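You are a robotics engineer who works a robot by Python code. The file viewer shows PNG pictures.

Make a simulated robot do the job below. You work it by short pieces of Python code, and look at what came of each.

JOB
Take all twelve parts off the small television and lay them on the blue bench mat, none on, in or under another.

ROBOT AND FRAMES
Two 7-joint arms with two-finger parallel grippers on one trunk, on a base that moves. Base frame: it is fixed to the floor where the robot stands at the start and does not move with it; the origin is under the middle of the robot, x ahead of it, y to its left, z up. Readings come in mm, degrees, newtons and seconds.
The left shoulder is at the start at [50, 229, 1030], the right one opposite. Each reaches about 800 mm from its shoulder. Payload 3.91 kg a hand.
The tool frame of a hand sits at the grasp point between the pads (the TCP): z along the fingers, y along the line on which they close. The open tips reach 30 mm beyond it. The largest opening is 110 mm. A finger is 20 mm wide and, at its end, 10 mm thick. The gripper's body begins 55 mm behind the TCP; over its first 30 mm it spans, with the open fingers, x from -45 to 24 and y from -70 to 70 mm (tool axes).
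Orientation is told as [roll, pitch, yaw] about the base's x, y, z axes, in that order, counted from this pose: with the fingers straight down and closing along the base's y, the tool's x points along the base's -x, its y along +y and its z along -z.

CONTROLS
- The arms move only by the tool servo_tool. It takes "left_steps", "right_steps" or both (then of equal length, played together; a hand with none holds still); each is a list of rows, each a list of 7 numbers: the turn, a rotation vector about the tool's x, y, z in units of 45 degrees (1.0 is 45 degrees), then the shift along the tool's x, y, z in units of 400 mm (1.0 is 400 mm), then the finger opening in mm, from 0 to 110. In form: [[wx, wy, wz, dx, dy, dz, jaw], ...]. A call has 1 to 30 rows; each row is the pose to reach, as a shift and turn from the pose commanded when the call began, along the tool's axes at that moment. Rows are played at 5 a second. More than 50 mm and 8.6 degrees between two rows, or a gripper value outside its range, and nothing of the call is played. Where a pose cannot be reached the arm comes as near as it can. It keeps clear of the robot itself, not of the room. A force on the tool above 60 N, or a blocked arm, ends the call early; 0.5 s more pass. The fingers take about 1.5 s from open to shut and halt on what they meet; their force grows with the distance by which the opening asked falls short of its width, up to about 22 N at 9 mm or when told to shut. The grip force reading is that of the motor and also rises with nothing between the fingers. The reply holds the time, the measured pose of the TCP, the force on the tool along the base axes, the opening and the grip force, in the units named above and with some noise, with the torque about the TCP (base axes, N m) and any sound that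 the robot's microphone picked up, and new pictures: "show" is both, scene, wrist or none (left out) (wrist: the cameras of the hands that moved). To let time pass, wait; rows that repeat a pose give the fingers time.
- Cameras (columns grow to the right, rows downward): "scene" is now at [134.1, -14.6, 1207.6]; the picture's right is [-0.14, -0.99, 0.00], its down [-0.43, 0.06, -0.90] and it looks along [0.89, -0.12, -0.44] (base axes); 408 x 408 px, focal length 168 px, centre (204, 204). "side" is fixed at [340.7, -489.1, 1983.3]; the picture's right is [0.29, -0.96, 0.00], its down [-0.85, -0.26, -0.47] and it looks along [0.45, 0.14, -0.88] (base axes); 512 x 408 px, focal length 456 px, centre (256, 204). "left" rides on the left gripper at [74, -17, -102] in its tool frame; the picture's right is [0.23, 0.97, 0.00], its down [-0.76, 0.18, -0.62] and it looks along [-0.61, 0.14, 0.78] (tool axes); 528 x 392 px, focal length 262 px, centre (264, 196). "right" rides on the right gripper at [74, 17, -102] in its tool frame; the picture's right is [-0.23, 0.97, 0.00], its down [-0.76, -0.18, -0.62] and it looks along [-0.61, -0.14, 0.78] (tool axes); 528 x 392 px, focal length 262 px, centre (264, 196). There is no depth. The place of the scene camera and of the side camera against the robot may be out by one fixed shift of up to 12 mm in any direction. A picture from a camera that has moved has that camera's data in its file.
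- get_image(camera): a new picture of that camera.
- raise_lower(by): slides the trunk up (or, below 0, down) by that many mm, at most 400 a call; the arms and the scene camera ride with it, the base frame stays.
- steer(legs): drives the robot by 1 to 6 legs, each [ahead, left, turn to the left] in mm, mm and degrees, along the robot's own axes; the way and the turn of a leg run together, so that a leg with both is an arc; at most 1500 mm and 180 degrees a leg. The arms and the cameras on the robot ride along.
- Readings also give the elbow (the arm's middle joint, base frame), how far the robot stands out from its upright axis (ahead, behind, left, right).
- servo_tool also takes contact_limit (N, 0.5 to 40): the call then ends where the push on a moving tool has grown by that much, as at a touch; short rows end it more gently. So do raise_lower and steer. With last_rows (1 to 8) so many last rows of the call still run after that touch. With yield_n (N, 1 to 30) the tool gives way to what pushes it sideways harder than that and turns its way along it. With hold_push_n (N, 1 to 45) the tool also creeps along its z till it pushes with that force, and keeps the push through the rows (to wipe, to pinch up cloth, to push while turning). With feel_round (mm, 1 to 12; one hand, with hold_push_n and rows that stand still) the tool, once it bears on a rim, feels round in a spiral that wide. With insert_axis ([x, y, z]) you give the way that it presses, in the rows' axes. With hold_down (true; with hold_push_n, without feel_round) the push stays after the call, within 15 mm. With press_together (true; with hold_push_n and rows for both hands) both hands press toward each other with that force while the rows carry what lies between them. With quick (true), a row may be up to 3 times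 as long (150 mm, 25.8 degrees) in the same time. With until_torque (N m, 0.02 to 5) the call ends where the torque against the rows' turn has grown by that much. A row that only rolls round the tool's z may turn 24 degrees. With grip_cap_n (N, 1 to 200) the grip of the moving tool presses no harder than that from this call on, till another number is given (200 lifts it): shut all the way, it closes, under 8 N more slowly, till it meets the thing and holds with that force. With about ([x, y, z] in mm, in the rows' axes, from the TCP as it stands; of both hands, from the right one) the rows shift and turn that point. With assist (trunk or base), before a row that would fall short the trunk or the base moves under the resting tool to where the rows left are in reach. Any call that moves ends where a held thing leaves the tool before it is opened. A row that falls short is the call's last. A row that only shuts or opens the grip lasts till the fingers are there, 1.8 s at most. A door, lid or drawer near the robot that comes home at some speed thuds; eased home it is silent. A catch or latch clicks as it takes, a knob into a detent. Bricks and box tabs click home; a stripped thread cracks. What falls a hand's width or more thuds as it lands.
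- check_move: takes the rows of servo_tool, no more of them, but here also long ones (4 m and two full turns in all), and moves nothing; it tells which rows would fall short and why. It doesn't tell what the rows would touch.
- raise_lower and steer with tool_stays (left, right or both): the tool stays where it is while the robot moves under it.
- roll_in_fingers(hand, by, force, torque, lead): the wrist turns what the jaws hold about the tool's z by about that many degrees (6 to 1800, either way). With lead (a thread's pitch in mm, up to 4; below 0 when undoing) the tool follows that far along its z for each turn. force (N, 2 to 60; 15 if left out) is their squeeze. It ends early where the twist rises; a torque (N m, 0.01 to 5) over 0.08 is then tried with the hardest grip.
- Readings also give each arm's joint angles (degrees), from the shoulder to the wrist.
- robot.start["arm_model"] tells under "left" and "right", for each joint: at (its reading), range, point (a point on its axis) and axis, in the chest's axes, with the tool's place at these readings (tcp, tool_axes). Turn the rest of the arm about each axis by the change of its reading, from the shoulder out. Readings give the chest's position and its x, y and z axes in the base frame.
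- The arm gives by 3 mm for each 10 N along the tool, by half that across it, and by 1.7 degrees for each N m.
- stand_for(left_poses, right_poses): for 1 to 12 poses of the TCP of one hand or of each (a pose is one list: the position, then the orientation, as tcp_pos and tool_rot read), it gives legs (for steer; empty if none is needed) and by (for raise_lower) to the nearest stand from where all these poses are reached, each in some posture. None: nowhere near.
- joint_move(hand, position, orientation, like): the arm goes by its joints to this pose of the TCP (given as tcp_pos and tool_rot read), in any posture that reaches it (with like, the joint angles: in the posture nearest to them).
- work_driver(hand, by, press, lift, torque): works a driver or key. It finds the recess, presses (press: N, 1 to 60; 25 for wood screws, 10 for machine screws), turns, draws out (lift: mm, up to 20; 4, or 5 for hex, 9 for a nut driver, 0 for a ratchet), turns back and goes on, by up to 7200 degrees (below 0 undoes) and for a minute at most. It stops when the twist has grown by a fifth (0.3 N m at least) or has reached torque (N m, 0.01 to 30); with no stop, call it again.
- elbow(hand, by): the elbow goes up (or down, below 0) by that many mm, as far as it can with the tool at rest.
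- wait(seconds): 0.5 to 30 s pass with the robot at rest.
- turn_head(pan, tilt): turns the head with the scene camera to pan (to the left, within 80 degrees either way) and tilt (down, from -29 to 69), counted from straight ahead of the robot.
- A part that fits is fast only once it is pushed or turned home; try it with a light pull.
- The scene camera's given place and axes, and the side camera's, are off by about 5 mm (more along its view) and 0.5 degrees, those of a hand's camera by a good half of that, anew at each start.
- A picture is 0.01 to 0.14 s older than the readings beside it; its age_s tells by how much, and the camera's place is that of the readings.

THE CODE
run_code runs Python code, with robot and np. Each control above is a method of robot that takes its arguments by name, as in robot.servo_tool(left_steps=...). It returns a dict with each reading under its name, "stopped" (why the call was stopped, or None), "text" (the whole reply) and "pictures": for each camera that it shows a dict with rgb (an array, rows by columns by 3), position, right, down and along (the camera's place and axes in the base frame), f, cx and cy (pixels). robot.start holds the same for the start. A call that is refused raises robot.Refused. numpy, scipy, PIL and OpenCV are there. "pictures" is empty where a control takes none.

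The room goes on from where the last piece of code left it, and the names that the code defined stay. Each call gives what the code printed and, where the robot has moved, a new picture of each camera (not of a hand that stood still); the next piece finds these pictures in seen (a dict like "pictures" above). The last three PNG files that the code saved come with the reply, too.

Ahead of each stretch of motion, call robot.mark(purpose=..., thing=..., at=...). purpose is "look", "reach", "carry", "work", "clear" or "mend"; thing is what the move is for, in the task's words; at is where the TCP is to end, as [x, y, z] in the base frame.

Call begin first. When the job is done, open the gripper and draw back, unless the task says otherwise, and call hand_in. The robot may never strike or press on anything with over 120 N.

Request:
begin()

```text
The code runs in /workdir/runs/start0.
t: 0.0
left_tcp_pos: [401.1, 112.2, 1122.6]
left_tool_rot: [0.0, -0.1, 0.0]
left_contact_force: [0.5, -0.1, 0.2]
left_moment: [-0.02, 0.02, 0.03]
left_grip_width: 110.1
left_grasp_force: 0.0
left_joint angles: [120.0, 27.9, -77.7, 88.4, -61.6, 115.2, -110.1]
left_elbow: [293.1, 358.6, 1174.3]
right_tcp_pos: [429.7, -217.7, 1145.5]
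right_tool_rot: [0.0, -0.1, -0.1]
right_contact_force: [-0.5, 1.1, -0.6]
right_moment: [0.01, 0.01, 0.02]
right_grip_width: 109.9
right_grasp_force: 0.0
right_joint angles: [131.6, 38.9, -94.3, 82.3, -59.2, 115.2, -130.8]
right_elbow: [241.6, -407.5, 1196.9]
trunk travel left (down, up): [-250.0, 253.0]
robot x, y, heading: [-0.3, 2.3, 0.0]
stands out: [477.0, 295.0, 424.0, 473.0]
chest position: [-0.3, 0.7, 1029.2]
chest axes: [[1.0, 0.0, 0.0], [0.0, 1.0, 0.0], [0.0, 0.0, 1.0]]
head pan, tilt: [-7.9, 26.0]
at 0 s; pictures: scene, right, left, side
```

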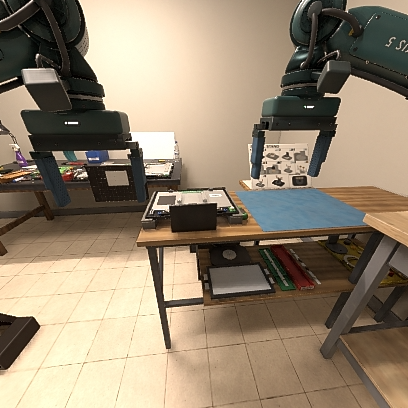

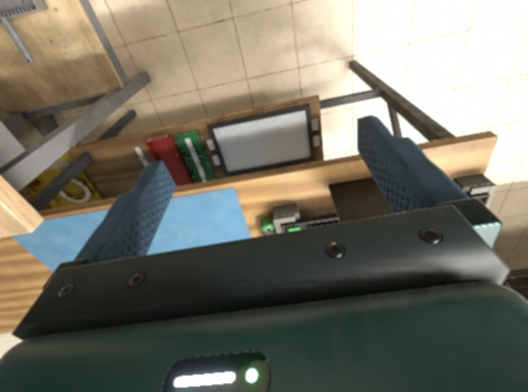

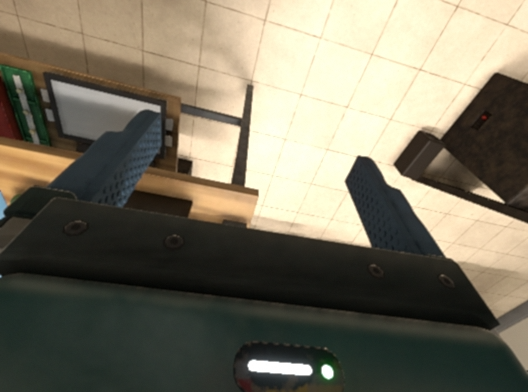

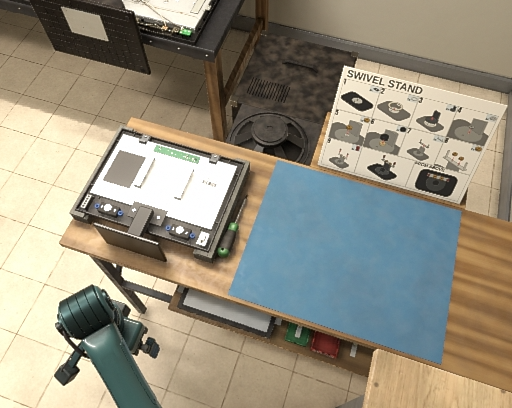

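```python
from PIL import Image
import json
print(robot.start.keys())
print(robot.start['text'])
print(robot.start['arm_model'])
P=robot.start['pictures']
for k,v in P.items():
    print(k,{a:b for a,b in v.items() if a!='rgb'})
def crop(p,box,s,name):
    im=Image.fromarray(p['rgb'] if isinstance(p,dict) else p).crop(box)
    im=im.resize((int(im.width*s),int(im.height*s)),Image.LANCZOS); im.save(name)
crop(P['side'],(55,110,275,280),5,'a.png')
crop(P['scene'],(125,165,265,255),7,'b.png')
crop(P['side'],(305,55,512,215),5,'c.png')
```

```text
dict_keys(['stopped', 'text', 't', 'left_tcp_pos', 'left_tool_rot', 'left_contact_force', 'left_moment', 'left_grip_width', 'left_grasp_force', 'left_joint angles', 'left_elbow', 'right_tcp_pos', 'right_tool_rot', 'right_contact_force', 'right_moment', 'right_grip_width', 'right_grasp_force', 'right_joint angles', 'right_elbow', 'trunk travel left (down, up)', 'robot x, y, heading', 'stands out', 'chest position', 'chest axes', 'head pan, tilt', 'pictures', 'arm_model'])
t: 0.0
left_tcp_pos: [401.1, 112.2, 1122.6]
left_tool_rot: [0.0, -0.1, 0.0]
left_contact_force: [0.5, -0.1, 0.2]
left_moment: [-0.02, 0.02, 0.03]
left_grip_width: 110.1
left_grasp_force: 0.0
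left_joint angles: [120.0, 27.9, -77.7, 88.4, -61.6, 115.2, -110.1]
left_elbow: [293.1, 358.6, 1174.3]
right_tcp_pos: [429.7, -217.7, 1145.5]
right_tool_rot: [0.0, -0.1, -0.1]
right_contact_force: [-0.5, 1.1, -0.6]
right_moment: [0.01, 0.01, 0.02]
right_grip_width: 109.9
right_grasp_force: 0.0
right_joint angles: [131.6, 38.9, -94.3, 82.3, -59.2, 115.2, -130.8]
right_elbow: [241.6, -407.5, 1196.9]
trunk travel left (down, up): [-250.0, 253.0]
robot x, y, heading: [-0.3, 2.3, 0.0]
stands out: [477.0, 295.0, 424.0, 473.0]
chest position: [-0.3, 0.7, 1029.2]
chest axes: [[1.0, 0.0, 0.0], [0.0, 1.0, 0.0], [0.0, 0.0, 1.0]]
head pan, tilt: [-7.9, 26.0]
{'left': {'at': [120.03, 27.94, -77.71, 88.43, -61.58, 115.16, -110.07], 'range': [[-66.0, 170.0], [-23.0, 147.0], [-147.0, 147.0], [2.0, 144.0], [-164.0, 164.0], [-115.0, 115.0], [-172.0, 172.0]], 'point': [[50.0, 164.6, 0.0], [50.0, 229.0, 0.0], [121.1, 272.6, 41.1], [292.9, 357.0, 145.3], [337.9, 285.2, 194.8], [401.3, 111.8, 281.5], [401.3, 111.8, 226.5]], 'axis': [[0.0, -1.0, 0.0], [-0.5004, 0.0, 0.8658], [-0.7649, -0.4685, -0.4421], [0.5753, -0.188, -0.7961], [-0.3107, 0.85, -0.4253], [0.9392, 0.3433, -0.0001], [0.0001, 0.0002, 1.0]], 'slides': [False, False, False, False, False, False, False], 'tcp': [401.3, 111.8, 91.5], 'tool_axes': [[-1.0, -0.0001, 0.0001], [-0.0001, 1.0, -0.0002], [-0.0001, -0.0002, -1.0]]}, 'right': {'at': [131.56, 38.92, -94.32, 82.26, -59.23, 115.16, -130.82], 'range': [[-66.0, 170.0], [-23.0, 147.0], [-147.0, 147.0], [2.0, 144.0], [-164.0, 164.0], [-115.0, 115.0], [-172.0, 172.0]], 'point': [[50.0, -164.6, 0.0], [50.0, -229.0, 0.0], [104.1, -287.4, 48.0], [240.8, -408.3, 167.2], [307.9, -357.1, 217.3], [428.7, -217.6, 304.1], [428.7, -217.6, 249.1]], 'axis': [[0.0, -1.0, 0.0], [0.6634, 0.0, -0.7483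], [0.5821, -0.6283, 0.5161], [-0.626, 0.0586, 0.7776], [0.5925, 0.6841, 0.4254], [-0.7559, 0.6547, -0.0001], [0.0002, 0.0002, -1.0]], 'slides': [False, False, False, False, False, False, False], 'tcp': [428.8, -217.5, 114.1], 'tool_axes': [[-1.0, 0.0013, -0.0002], [0.0013, 1.0, 0.0002], [0.0002, 0.0002, -1.0]]}}
scene {'position': array([ 134.1,  -14.6, 1207.6]), 'right': array([-0.1379, -0.9905,  0.    ]), 'down': array([-0.4334,  0.0603, -0.8992]), 'along': array([ 0.8906, -0.1239, -0.4376]), 'f': 167.7, 'cx': 204.0, 'cy': 204.0, 'age_s': 0.03}
right {'position': array([ 354.3, -199.9, 1247.4]), 'right': array([2.289e-01, 9.734e-01, 6.000e-04]), 'down': array([ 0.7613, -0.1794,  0.623 ]), 'along': array([ 0.6066, -0.1422, -0.7821]), 'f': 262.2, 'cx': 264.0, 'cy': 196.0, 'age_s': 0.051}
left {'position': array([ 328.2,   96.2, 1224.2]), 'right': array([-2.273e-01,  9.738e-01, -8.000e-04]), 'down': array([0.7615, 0.1782, 0.6232]), 'along': array([ 0.607,  0.141, -0.782]), 'f': 262.2, 'cx': 264.0, 'cy': 196.0, 'age_s': 0.042}
side {'position': array([ 340.7, -489.1, 1983.3]), 'right': array([ 0.2914, -0.9566,  0.    ]), 'down': array([-0.8462, -0.2578, -0.4663]), 'along': array([ 0.4461,  0.1359, -0.8846]), 'f': 455.5, 'cx': 256.0, 'cy': 204.0, 'age_s': 0.051}
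at 0 s; pictures: a.png, b.png, c.png
```

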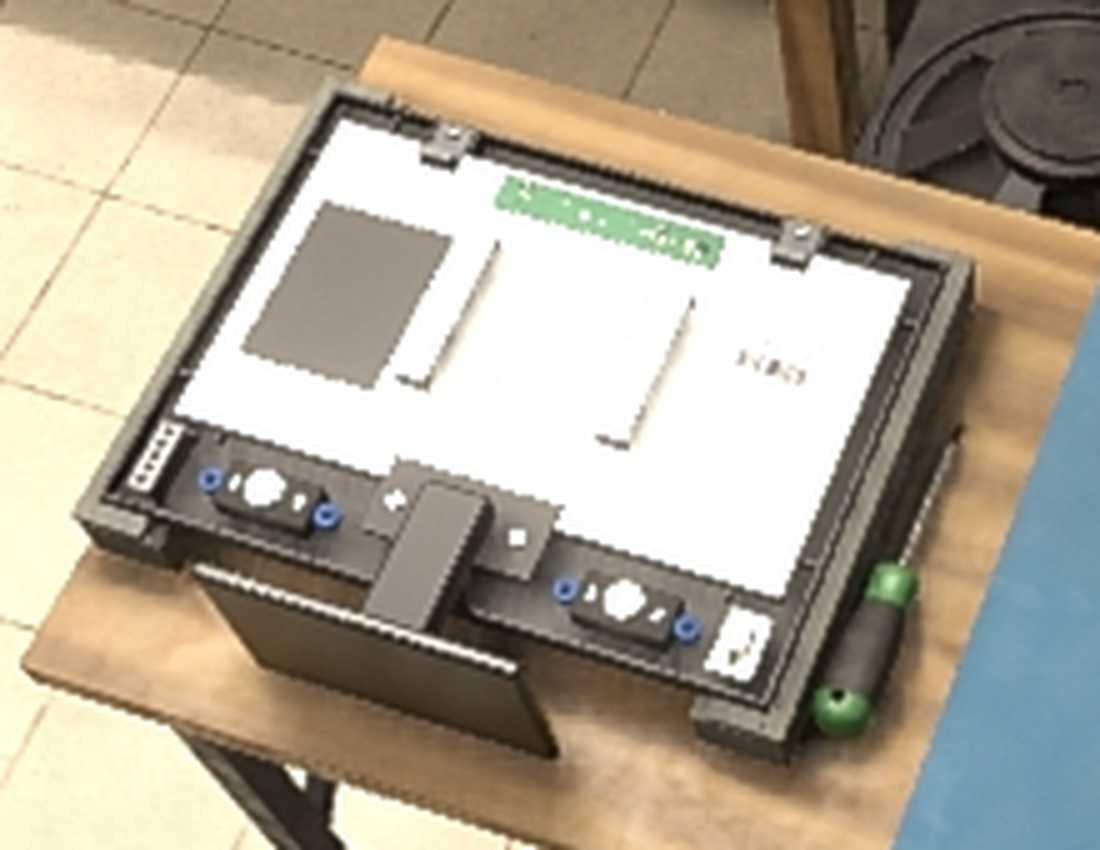

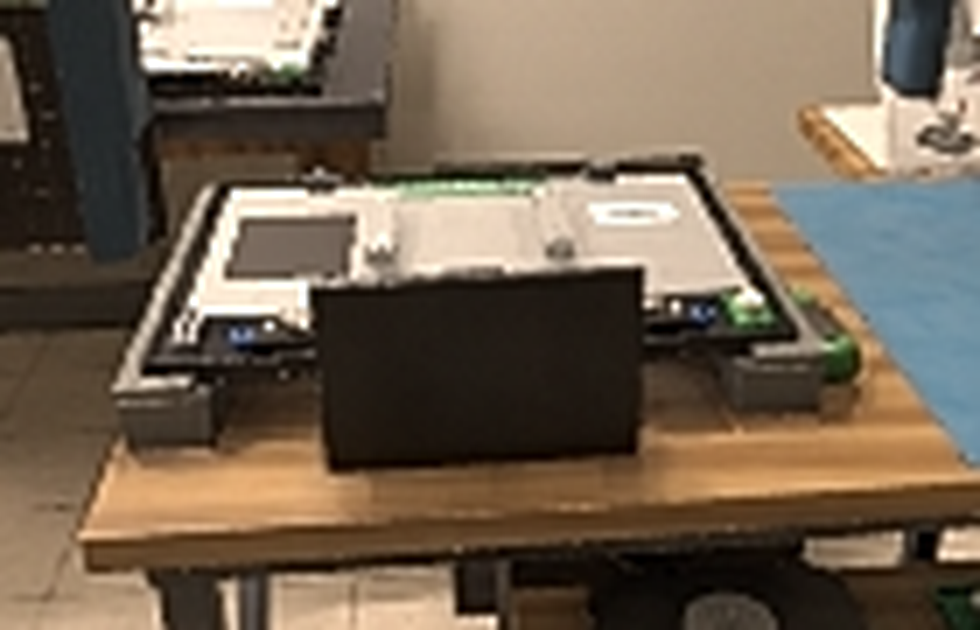

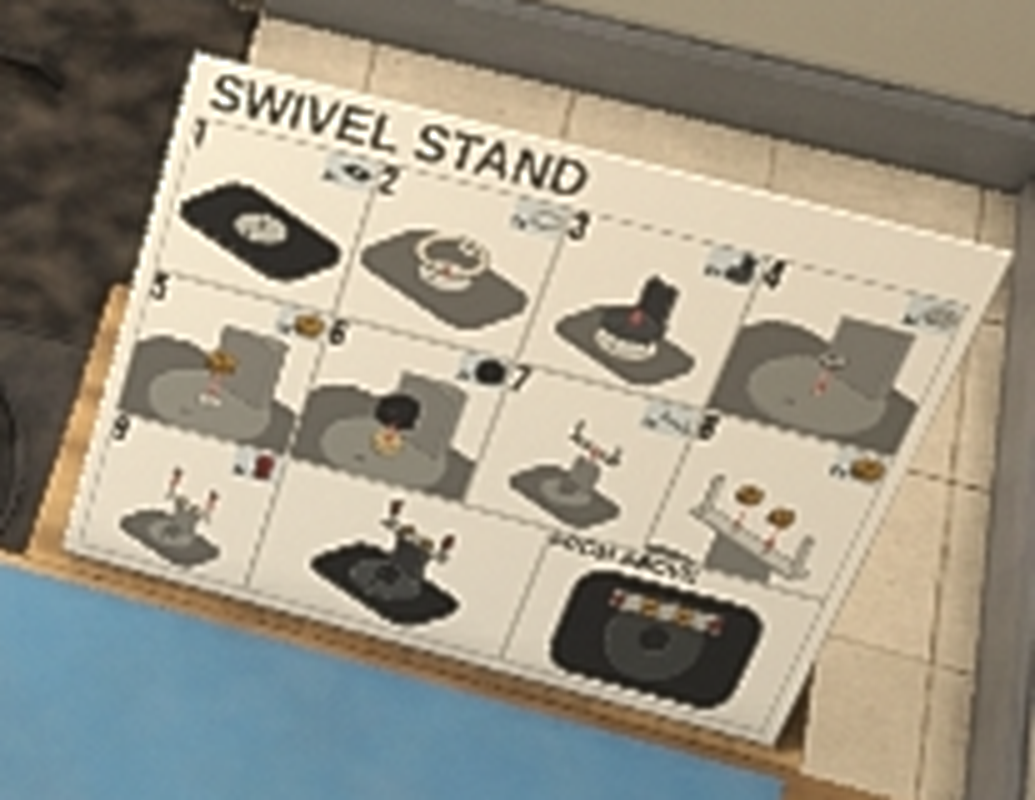

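```python
import cv2, time
from scipy.spatial.transform import Rotation as Rot
np.set_printoptions(precision=2,suppress=True,linewidth=160)
def getim(cam,n=1):
    ims=[]
    for i in range(n):
        r=robot.get_image(camera=cam)
        p=r['pictures'][cam]; ims.append(p['rgb'].astype(float))
    p=dict(p); p['rgb']=np.clip(np.mean(ims,0),0,255).round().astype(np.uint8); return p
def ray(p,u,v):
    d=p['along']+p['right']*(u-p['cx'])/p['f']+p['down']*(v-p['cy'])/p['f']
    return np.array(p['position'],float),d/np.linalg.norm(d)
def onz(p,u,v,z):
    o,d=ray(p,u,v); return o+d*(z-o[2])/d[2]
def proj(p,X):
    d=np.array(X,float)-p['position']; M=np.array([p['right'],p['down'],p['along']]).T
    c=np.linalg.solve(M,d); return np.array([p['cx']+p['f']*c[0]/c[2],p['cy']+p['f']*c[1]/c[2]])
def tri(*obs):
    A=np.zeros((3,3));b=np.zeros(3);rs=[]
    for p,u,v in obs:
        o,d=ray(p,u,v);M=np.eye(3)-np.outer(d,d);A+=M;b+=M@o;rs.append((o,M))
    X=np.linalg.solve(A,b); return X,[round(float(np.linalg.norm(M@(X-o))),1) for o,M in rs]
S0=getim('side',6); C0=getim('scene',6)
def sa(x,y): return (S0,55+x/5,110+y/5)
def sb(x,y): return (C0,125+x/7,165+y/7)
print('table corner',tri(sa(22,662),sb(80,542)))
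print('stand top L',tri(sa(195,568),sb(310,283)))
print('stand top R',tri(sa(518,668),sb(645,265)))
print('stand bot R',tri(sa(555,758),sb(637,453)))
print('clip L',tri(sa(453,133),sb(320,174)))
print('clip R',tri(sa(803,233),sb(597,166)))
print('cradle NL',tri(sa(75,517),sb(113,393)))
print('mat far L',tri((S0,277,158),sb(772,187)))
crop(S0,(55,110,275,280),5,'a.png')
crop(C0,(0,100,408,408),3,'b.png')
crop(S0,(0,0,512,408),2.5,'c.png')
```

```text
table corner (array([653.37, 168.29, 817.  ]), [6.9, 6.9])
stand top L (array([691.6 ,  40.32, 940.  ]), [6.2, 6.2])
stand top R (array([ 687.39, -136.05,  940.56]), [5.6, 5.6])
stand bot R (array([ 683.69, -134.79,  823.1 ]), [5.5, 5.5])
clip L (array([1016.82,   53.81,  876.91]), [7.0, 7.0])
clip R (array([1011.39, -166.81,  873.91]), [6.4, 6.4])
cradle NL (array([727.88, 158.1 , 860.85]), [6.1, 6.1])
mat far L (array([1089.4 , -336.11,  818.98]), [12.6, 12.6])
at 0 s; pictures: a.png, b.png, c.png
```

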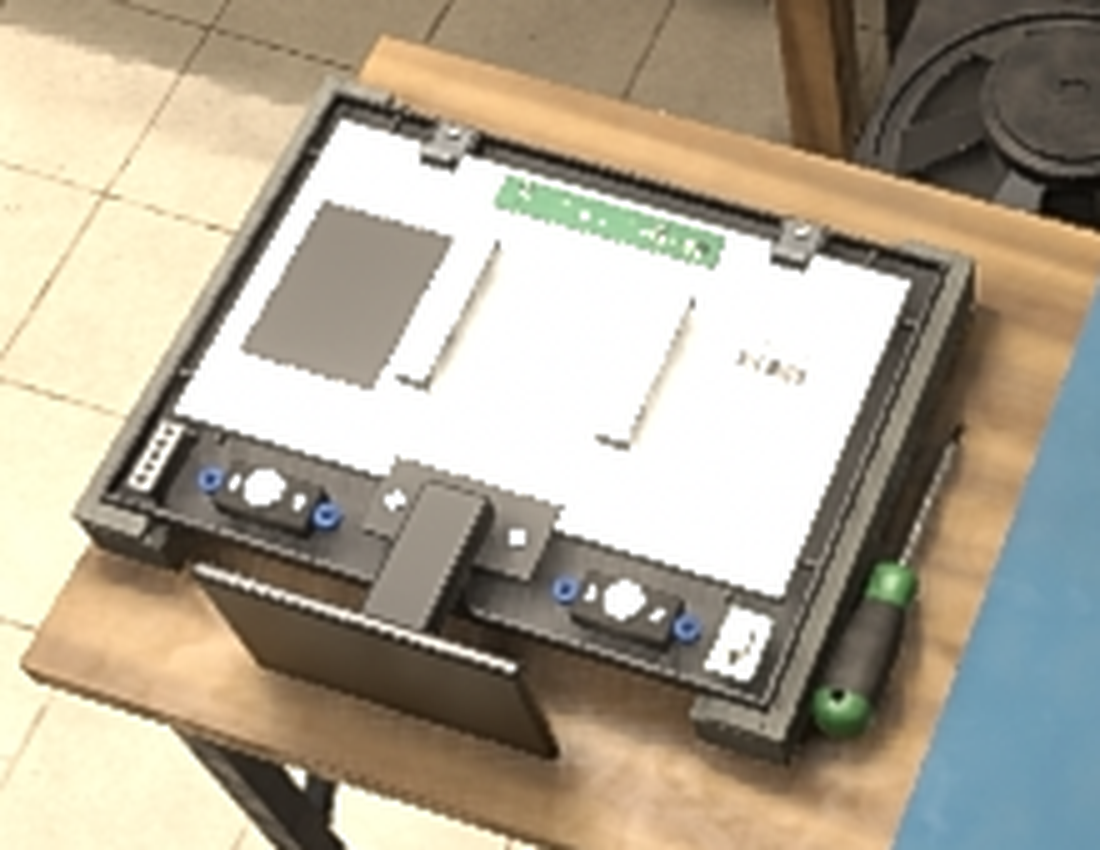

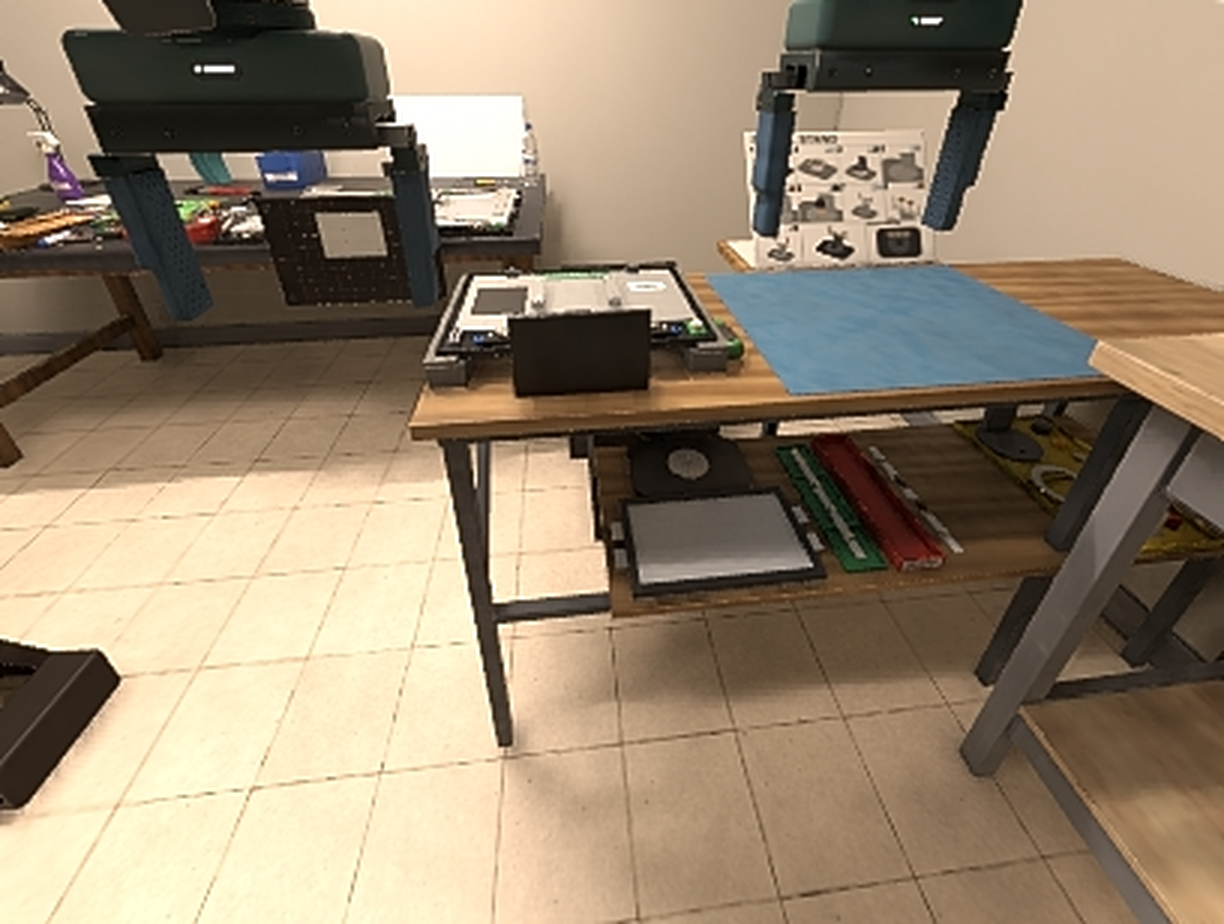

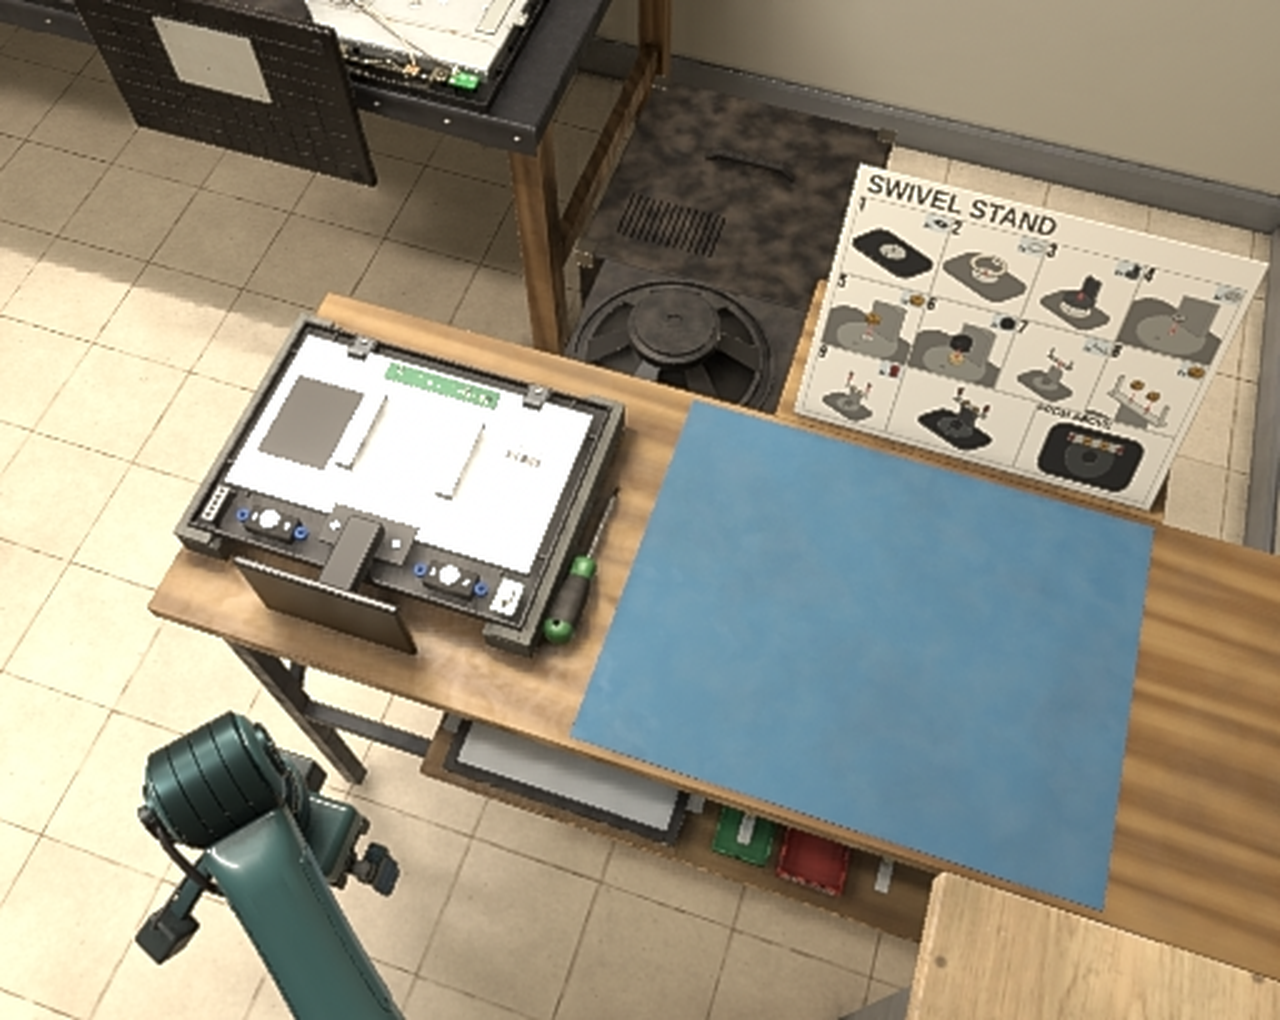

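```python
def sc(x,y): return (S0,x/2.5,y/2.5)
def sd(x,y): return (C0,x/3,100+y/3)
print('side bench corner',tri(sc(938,872),sd(1097,340)))
print('mat NL',tri(sc(572,737),sd(790,394)))
print('mat FR',tri(sc(1154,526),sd(946,265)))
for n,q in dict(matNL=(572,737),matNR=(1104,908),matFR=(1154,526),matFL=(693,402),tNL=(149,607),tFL=(329,292),sheetL=(795,412),sheetR=(1149,509)).items():
    print(n,onz(*sc(*q),820))
for n,q,z in [('drv butt',(838,725),835),('drv neck',(897,566),835),('tip',(962,428),828),('scrL',(395,498),880),('scrR',(517,537),880),('spkL',(265,488),875),('spkR',(625,600),875),('key',(157,458),870),('ir',(738,642),865),('clipL',(453,133),876),('clipR',(803,233),876),('ribL0',(413,380),875),('ribL1',(485,240),875),('ribR0',(613,440),875),('ribR1',(680,295),875),('pNL',(173,412),865),('pNR',(783,597),865),('pFR',(910,283),865),('pFL',(340,120),865)]:
    print(n,onz(*sa(*q),z))
print('legs',onz(*sd(505,745),0),onz(*sd(980,775),0),onz(*sd(985,685),0),onz(*sd(120,680),60))
print('shelf',tri(sc(422,770),sd(613,615)))
print(robot.stand_for(right_poses=[[1020,50,1000,0,0,0],[1020,-170,1000,0,0,0],[760,-300,840,0,0,0],[760,100,870,0,0,0]]))
```

```text
side bench corner (array([ 603.99, -697.32,  897.56]), [3.5, 3.5])
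mat NL (array([ 648.7 , -322.14,  819.46]), [2.2, 2.2])
mat FR (array([1075.13, -886.22,  815.54]), [8.0, 8.0])
matNL [ 650.12 -320.56  820.  ]
matNR [ 639.51 -871.08  820.  ]
matFR [1079.21 -880.07  820.  ]
matFL [1088.09 -328.76  820.  ]
tNL [653.29 173.4  820.  ]
tFL [1113.73  163.99  820.  ]
sheetL [1110.18 -450.69  820.  ]
sheetR [1099.96 -872.56  820.  ]
drv butt [ 745.19 -271.92  835.  ]
drv neck [ 844.35 -272.72  835.  ]
tip [ 942.36 -279.78  828.  ]
scrL [783.9   -7.12 880.  ]
scrR [781.33 -79.76 880.  ]
spkL [770.82  65.72 875.  ]
spkR [ 765.4  -147.58  875.  ]
key [772.39 133.64 870.  ]
ir [ 763.83 -211.2   865.  ]
clipL [1020.45   61.97  876.  ]
clipR [1013.91 -161.22  876.  ]
ribL0 [857.37  15.98 875.  ]
ribL1 [956.08  14.22 875.  ]
ribR0 [ 854.3  -105.63  875.  ]
ribR1 [ 953.81 -107.53  875.  ]
pNL [803.53 141.25 865.  ]
pNR [ 795.72 -225.34  865.  ]
pFR [1005.91 -228.83  865.  ]
pFL [1016.21  136.58  865.  ]
legs [679.25 123.61   0.  ] [ 507.2  -771.47    0.  ] [ 644.84 -904.28    0.  ] [876.35 916.67  60.  ]
shelf (array([648.49, -82.59, 415.01]), [6.3, 6.3])
{'stopped': None, 'text': 'legs: [[375.0, 225.0, 0.0], [0.0, 0.0, 30.0]]\nby: 100.0', 'legs': [[375.0, 225.0, 0.0], [0.0, 0.0, 30.0]], 'by': 100.0, 'pictures': {}}
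at 0 s; pictures: scene, side
```

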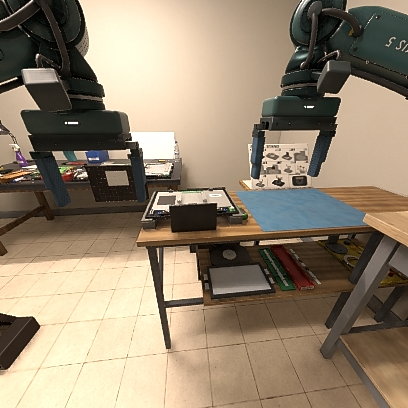

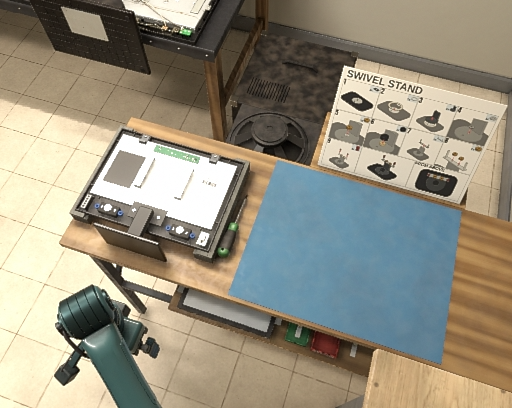

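```python
AM=robot.start['arm_model']
R0=np.diag([-1.,1,-1])
def rpy2R(r): return Rot.from_euler('xyz',r,degrees=True).as_matrix()@R0
def R2rpy(R): return Rot.from_matrix(R@R0.T).as_euler('xyz',degrees=True)
def rotm(a,t):
    K=np.array([[0,-a[2],a[1]],[a[2],0,-a[0]],[-a[1],a[0],0]]); return np.eye(3)+np.sin(t)*K+(1-np.cos(t))*K@K
MOD={h:dict(at=np.array(AM[h]['at']),rng=np.array(AM[h]['range']),pt=np.array(AM[h]['point']),ax=np.array(AM[h]['axis'])/np.linalg.norm(AM[h]['axis'],axis=1)[:,None],tcp=np.array(AM[h]['tcp']),R=np.array(AM[h]['tool_axes']).T) for h in ('left','right')}
def fk(h,q):
    m=MOD[h];R=np.eye(3);t=np.zeros(3);pts=[];axs=[]
    for i in range(7):
        pts.append(R@m['pt'][i]+t);axs.append(R@m['ax'][i])
        Ri=rotm(m['ax'][i],np.radians(q[i]-m['at'][i])); ti=m['pt'][i]-Ri@m['pt'][i]
        t=R@ti+t;R=R@Ri
    return R@m['tcp']+t,R@m['R'],np.array(pts),np.array(axs)
def ik(h,p,R,q0,it=80):
    m=MOD[h];q=np.array(q0,float);lo,hi=m['rng'].T
    for k in range(it):
        P_,R_,pts,axs=fk(h,q)
        e=np.r_[(p-P_)/300,Rot.from_matrix(R@R_.T).as_rotvec()]
        if np.linalg.norm(e)<1e-3: break
        J=np.vstack([np.cross(axs,P_-pts).T/300,axs.T])
        free=np.ones(7,bool)
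        for _ in range(3):
            Jf=J*free; dq=Jf.T@np.linalg.solve(Jf@Jf.T+1e-3*np.eye(6),e)
            bad=((q<=lo+1e-6)&(dq<0))|((q>=hi-1e-6)&(dq>0))
            if not bad.any(): break
            free&=~bad
        dq=np.degrees(dq); dq*=min(1,15/max(1e-9,np.abs(dq).max()))
        q=np.clip(q+dq,lo,hi)
    return q,np.linalg.norm(e[:3])*300,np.degrees(np.linalg.norm(e[3:]))
for h in MOD: print(h,fk(h,np.zeros(7))[2],fk(h,np.zeros(7))[0])
for L,Rr in [([[1018,60,1040,0,0,0],[1014,-161,1040,0,0,0],[783,-7,1040,0,0,0]],[[1018,60,890,0,0,0],[1014,-161,890,0,0,0],[800,-272,850,0,0,0]]),
   ([[1018,60,1040,0,0,0]],None),(None,[[1014,-161,1040,0,0,0]]),(None,[[1000,-229,900,0,0,0]]),(None,[[1050,-229,900,0,0,0]]),(None,[[1000,-600,850,0,0,0]]),([[900,-500,880,0,0,0]],[[900,-640,880,0,0,0]])]:
    kw={}
    if L: kw['left_poses']=L
    if Rr: kw['right_poses']=Rr
    print(kw,robot.stand_for(**kw)['text'])
```

```text
left [[  50.    164.6     0.  ]
 [  50.    229.      0.  ]
 [  50.    229.04  -92.98]
 [  69.99  229.01 -310.  ]
 [  49.95  229.03 -406.06]
 [  49.98  229.01 -610.03]
 [  49.99  229.   -665.03]] [  49.99  229.03 -800.03]
right [[  50.   -164.6     0.  ]
 [  50.   -229.      0.  ]
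 [  50.03 -229.    -92.96]
 [  69.98 -229.03 -310.02]
 [  49.99 -228.98 -406.11]
 [  49.95 -228.99 -610.04]
 [  49.97 -229.   -665.04]] [  50.05 -228.94 -800.04]
{'left_poses': [[1018, 60, 1040, 0, 0, 0], [1014, -161, 1040, 0, 0, 0], [783, -7, 1040, 0, 0, 0]], 'right_poses': [[1018, 60, 890, 0, 0, 0], [1014, -161, 890, 0, 0, 0], [800, -272, 850, 0, 0, 0]]} legs: None
by: None
{'left_poses': [[1018, 60, 1040, 0, 0, 0]]} legs: [[300.0, 0.0, 0.0], [0.0, 0.0, -60.0]]
by: 200.0
{'right_poses': [[1014, -161, 1040, 0, 0, 0]]} legs: [[300.0, -75.0, 0.0], [0.0, 0.0, 60.0]]
by: 200.0
{'right_poses': [[1000, -229, 900, 0, 0, 0]]} legs: [[300.0, -75.0, 0.0], [0.0, 0.0, 60.0]]
by: 0.0
{'right_poses': [[1050, -229, 900, 0, 0, 0]]} legs: [[825.0, 450.0, 0.0]]
by: 0.0
{'right_poses': [[1000, -600, 850, 0, 0, 0]]} legs: [[300.0, -375.0, 0.0], [0.0, 0.0, 60.0]]
by: 0.0
{'left_poses': [[900, -500, 880, 0, 0, 0]], 'right_poses': [[900, -640, 880, 0, 0, 0]]} legs: None
by: None
at 0 s; pictures: scene, side
```

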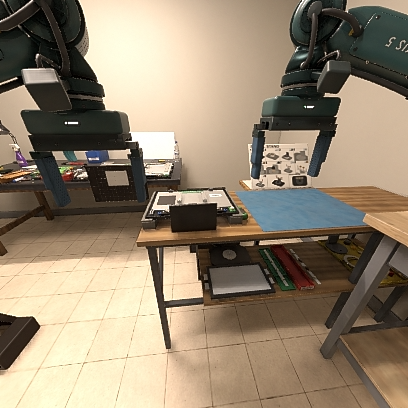

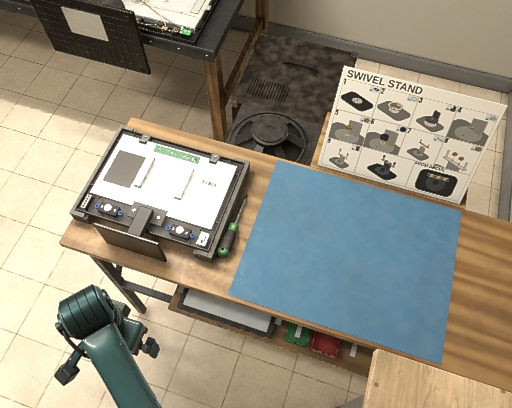

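```python
robot.mark(purpose='look',thing='small television',at=[401,112,1122])
r=robot.turn_head(pan=0,tilt=55)
print(r['text'])
C1=r['pictures']['scene']
crop(C1,(0,0,408,408),2.5,'a.png')
print(onz(*sc(907,1020),898))
```

```text
t: 1.3
left_tcp_pos: [401.0, 112.1, 1122.6]
left_tool_rot: [0.0, -0.1, 0.0]
left_contact_force: [0.4, -0.1, 0.7]
left_moment: [0.03, -0.02, 0.0]
left_grip_width: 110.1
left_grasp_force: 0.1
left_joint angles: [120.0, 27.9, -77.7, 88.4, -61.6, 115.2, -110.1]
left_elbow: [293.1, 358.6, 1174.3]
right_tcp_pos: [429.7, -217.7, 1145.5]
right_tool_rot: [0.0, -0.1, -0.1]
right_contact_force: [0.5, -0.2, 0.0]
right_moment: [-0.02, -0.03, -0.03]
right_grip_width: 109.9
right_grasp_force: 0.1
right_joint angles: [131.6, 38.9, -94.3, 82.3, -59.2, 115.2, -130.8]
right_elbow: [241.6, -407.5, 1196.9]
trunk travel left (down, up): [-250.0, 253.0]
robot x, y, heading: [-0.3, 2.3, 0.0]
stands out: [477.0, 295.0, 424.0, 473.0]
chest position: [-0.3, 0.7, 1029.2]
chest axes: [[1.0, 0.0, 0.0], [0.0, 1.0, 0.0], [0.0, 0.0, 1.0]]
head pan, tilt: [-0.1, 55.0]
[ 475.14 -691.43  898.  ]
at 1 s; pictures: scene, side, a.png
```

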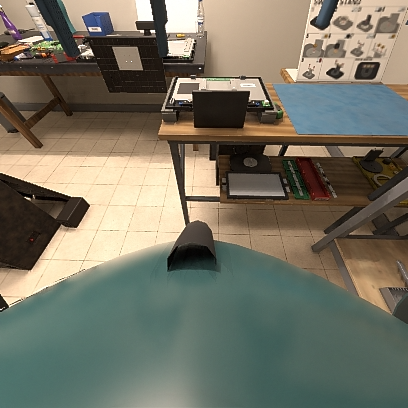

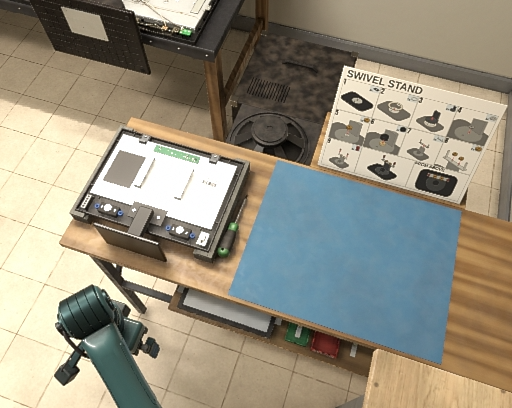

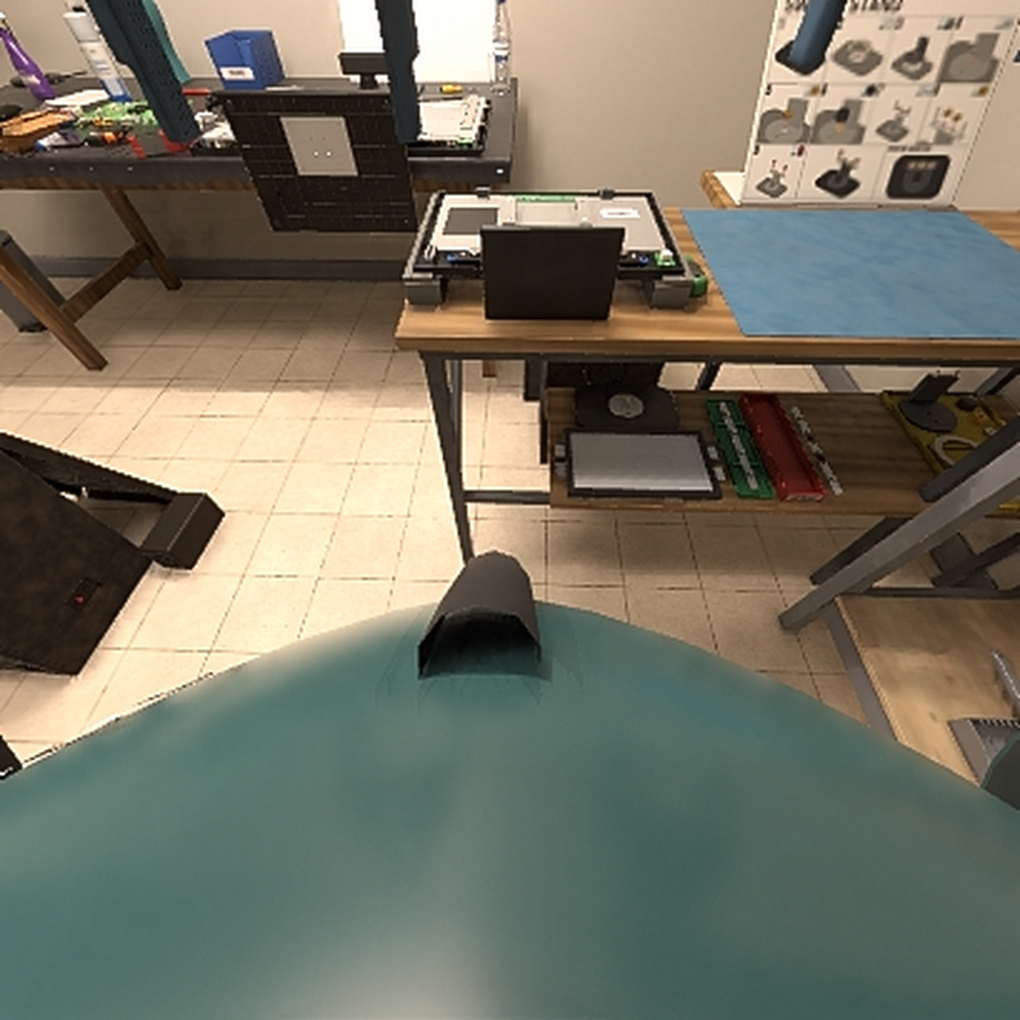

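```python
def Rz(d): return Rot.from_euler('z',d,degrees=True).as_matrix()
def Rx(d): return Rot.from_euler('x',d,degrees=True).as_matrix()
def Ry(d): return Rot.from_euler('y',d,degrees=True).as_matrix()
rng_=np.random.default_rng(0)
def best_ik(h,p,R,stand,z,n=6,q0=None):
    Rc=Rz(stand[2]);c=np.array([stand[0],stand[1],z])
    pc=Rc.T@(np.array(p,float)-c);Rr=Rc.T@R
    m=MOD[h];out=[]
    for k in range(n):
        qq=(m['at'] if q0 is None else np.array(q0))+(rng_.normal(0,25,7) if k else 0)
        qq=np.clip(qq,m['rng'][:,0],m['rng'][:,1])
        q,e,er=ik(h,pc,Rr,qq)
        if e<1 and er<0.5: out.append((min(np.min(q-m['rng'][:,0]),np.min(m['rng'][:,1]-q)),q))
    if not out: return None
    mg,q=max(out,key=lambda t:t[0]); return round(mg),q.round()
for z in (1200,1250,1280):
    print('z',z)
    st=(320,-130,0)
    print(' drv',best_ik('right',[825,-272,855],rpy2R([0,0,0]),st,z))
    print(' scr',best_ik('left',[783,-7,1065],rpy2R([0,0,0]),st,z),best_ik('left',[783,-80,1065],rpy2R([0,0,0]),st,z))
    print(' scr R',best_ik('right',[783,-7,905],rpy2R([0,0,90]),st,z),best_ik('right',[783,-80,905],rpy2R([0,0,90]),st,z))
    for st in [(325,-180,-40),(325,-180,-55)]:
        print(' far',st,best_ik('left',[1020,62,1060],rpy2R([0,0,-20]),st,z),best_ik('left',[1014,-161,1060],rpy2R([0,0,-20]),st,z))
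```

```text
z 1200
 drv (44, array([  79.,   29., -102.,   81.,  -97.,   71., -125.]))
 scr (33, array([ 111.,   32., -108.,   98.,  -73.,   82., -118.])) (28, array([ 104.,   21.,  -98.,   92.,  -77.,   87., -111.]))
 scr R None None
 far (325, -180, -40) None (22, array([ 105.,   60., -104.,   71.,  -83.,   92., -150.]))
 far (325, -180, -55) None (17, array([ 117.,   87., -109.,   84.,  -89.,   98., -148.]))
z 1250
 drv (44, array([  71.,   27.,  -99.,   76., -103.,   69., -128.]))
 scr (35, array([ 103.,   33., -105.,   99.,  -81.,   80., -116.])) (35, array([ 101.,   21., -103.,   93.,  -80.,   80., -110.]))
 scr R None None
 far (325, -180, -40) None (22, array([  91.,   61.,  -91.,   71.,  -90.,   90., -150.]))
 far (325, -180, -55) None (24, array([  94.,   88.,  -94.,   85.,  -90.,   90., -148.]))
z 1280
 drv (42, array([  71.,   24., -105.,   71., -100.,   63., -128.]))
 scr (35, array([ 103.,   31., -112.,   99.,  -81.,   74., -116.])) (39, array([ 100.,   20., -107.,   93.,  -81.,   76., -110.]))
 scr R None None
 far (325, -180, -40) None (22, array([  88.,   61.,  -92.,   71.,  -90.,   86., -150.]))
 far (325, -180, -55) None (24, array([  86.,   88.,  -91.,   84.,  -90.,   85., -148.]))
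at 1 s; pictures: none, as the robot has not moved
```

```python
ST={}
def upd(r):
    ST.update({k:v for k,v in r.items() if k not in('pictures','text')}); return r
def brief(r,hs=('left','right')):
    print('t',r.get('t'),'stopped:',r.get('stopped'),'| base',r.get('robot x, y, heading'),'chest z',r.get('chest position',[0,0,0])[2])
    for h in hs:
        print(' ',h,r[h+'_tcp_pos'],r[h+'_tool_rot'],'F',r[h+'_contact_force'],'M',r[h+'_moment'],'w',r[h+'_grip_width'],'g',r[h+'_grasp_force'],'q',np.round(r[h+'_joint angles']).astype(int).tolist())
    known=('t:','left_','right_','trunk travel','robot x','stands out','chest ','head pan')
    for l in r['text'].split('\n'):
        if not l.startswith(known): print('  >>',l)
robot.mark(purpose='reach',thing='screwdriver',at=[750,-348,1145])
r=upd(robot.raise_lower(by=200,tool_stays='both')); brief(r)
r=upd(robot.steer(legs=[[320,-130,0]])); brief(r); print(r['stands out'])
```

```text
t 4.8 stopped: None | base [-0.3, 2.3, 0.0] chest z 1227.7
  left [400.6, 112.6, 1121.2] [0.0, -0.1, 0.0] F [-0.1, -0.2, -0.5] M [-0.01, -0.02, -0.02] w 110.1 g 0.1 q [101, 36, -88, 111, -78, 95, -105]
  right [428.2, -217.9, 1142.4] [0.0, -0.1, -0.1] F [-0.4, 1.0, -0.3] M [0.02, -0.01, 0.0] w 109.9 g 0.0 q [115, 50, -102, 107, -72, 92, -124]
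t 7.2 stopped: None | base [316.0, -124.6, 0.7] chest z 1228.6
  left [715.9, -13.3, 1121.3] [0.0, -0.1, 0.7] F [-0.7, -0.3, 0.3] M [-0.01, -0.04, 0.0] w 110.1 g 0.0 q [101, 36, -88, 111, -78, 95, -105]
  right [746.4, -343.2, 1145.8] [0.0, 0.0, 0.6] F [0.3, -0.7, 0.2] M [0.02, -0.02, 0.0] w 109.9 g 0.0 q [115, 50, -102, 107, -72, 92, -124]
[475.0, 295.0, 454.0, 521.0]
at 7 s; pictures: scene, right, left, side
```

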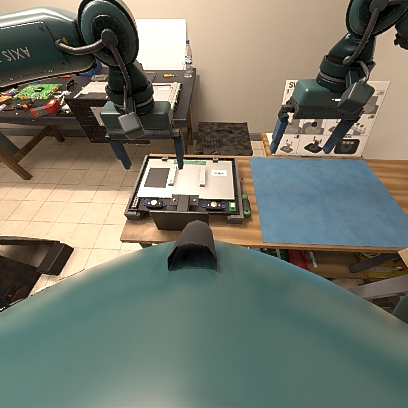

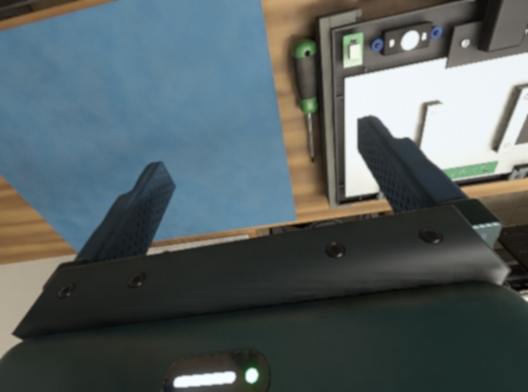

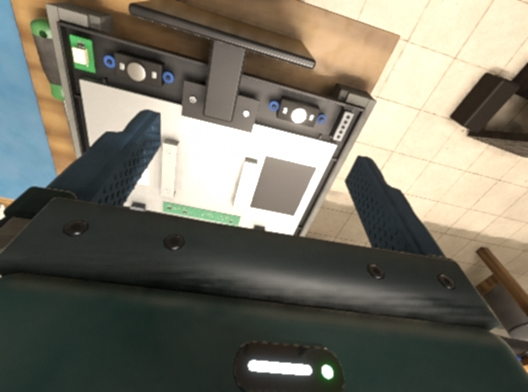

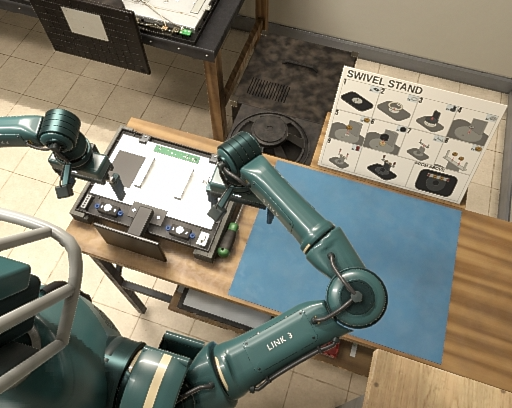

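```python
from PIL import ImageDraw
def zoom(p,box,s,name,marks=(),grid=10,gam=1.0):
    a=p['rgb']
    if gam!=1: a=(255*(a/255.)**gam).astype(np.uint8)
    im=Image.fromarray(a).crop(box); im=im.resize((int(im.width*s),int(im.height*s)),Image.BICUBIC)
    d=ImageDraw.Draw(im)
    if grid:
        for u in range(-(-box[0]//grid)*grid,box[2],grid):
            x=(u-box[0])*s; d.line([x,0,x,8],fill=(255,0,0)); d.text((x+2,8),str(u),fill=(255,0,0))
        for v in range(-(-box[1]//grid)*grid,box[3],grid):
            y=(v-box[1])*s; d.line([0,y,8,y],fill=(255,0,0)); d.text((10,y-4),str(v),fill=(255,0,0))
    for X in marks:
        u,v=proj(p,X) if len(X)==3 else X
        x=(u-box[0])*s;y=(v-box[1])*s
        d.line([x-5,y,x+5,y],fill=(255,0,255));d.line([x,y-5,x,y+5],fill=(255,0,255))
    if name: im.save(name)
    return im
L1=getim('left',5);R1=getim('right',5);C2=getim('scene',5)
zoom(L1,(20,0,220,160),6,'a.png',gam=0.8)
zoom(L1,(190,30,390,240),6,'b.png',gam=0.8)
zoom(R1,(280,0,528,210),5,'c.png',gam=0.8)
```

```text
at 7 s; pictures: a.png, b.png, c.png
```

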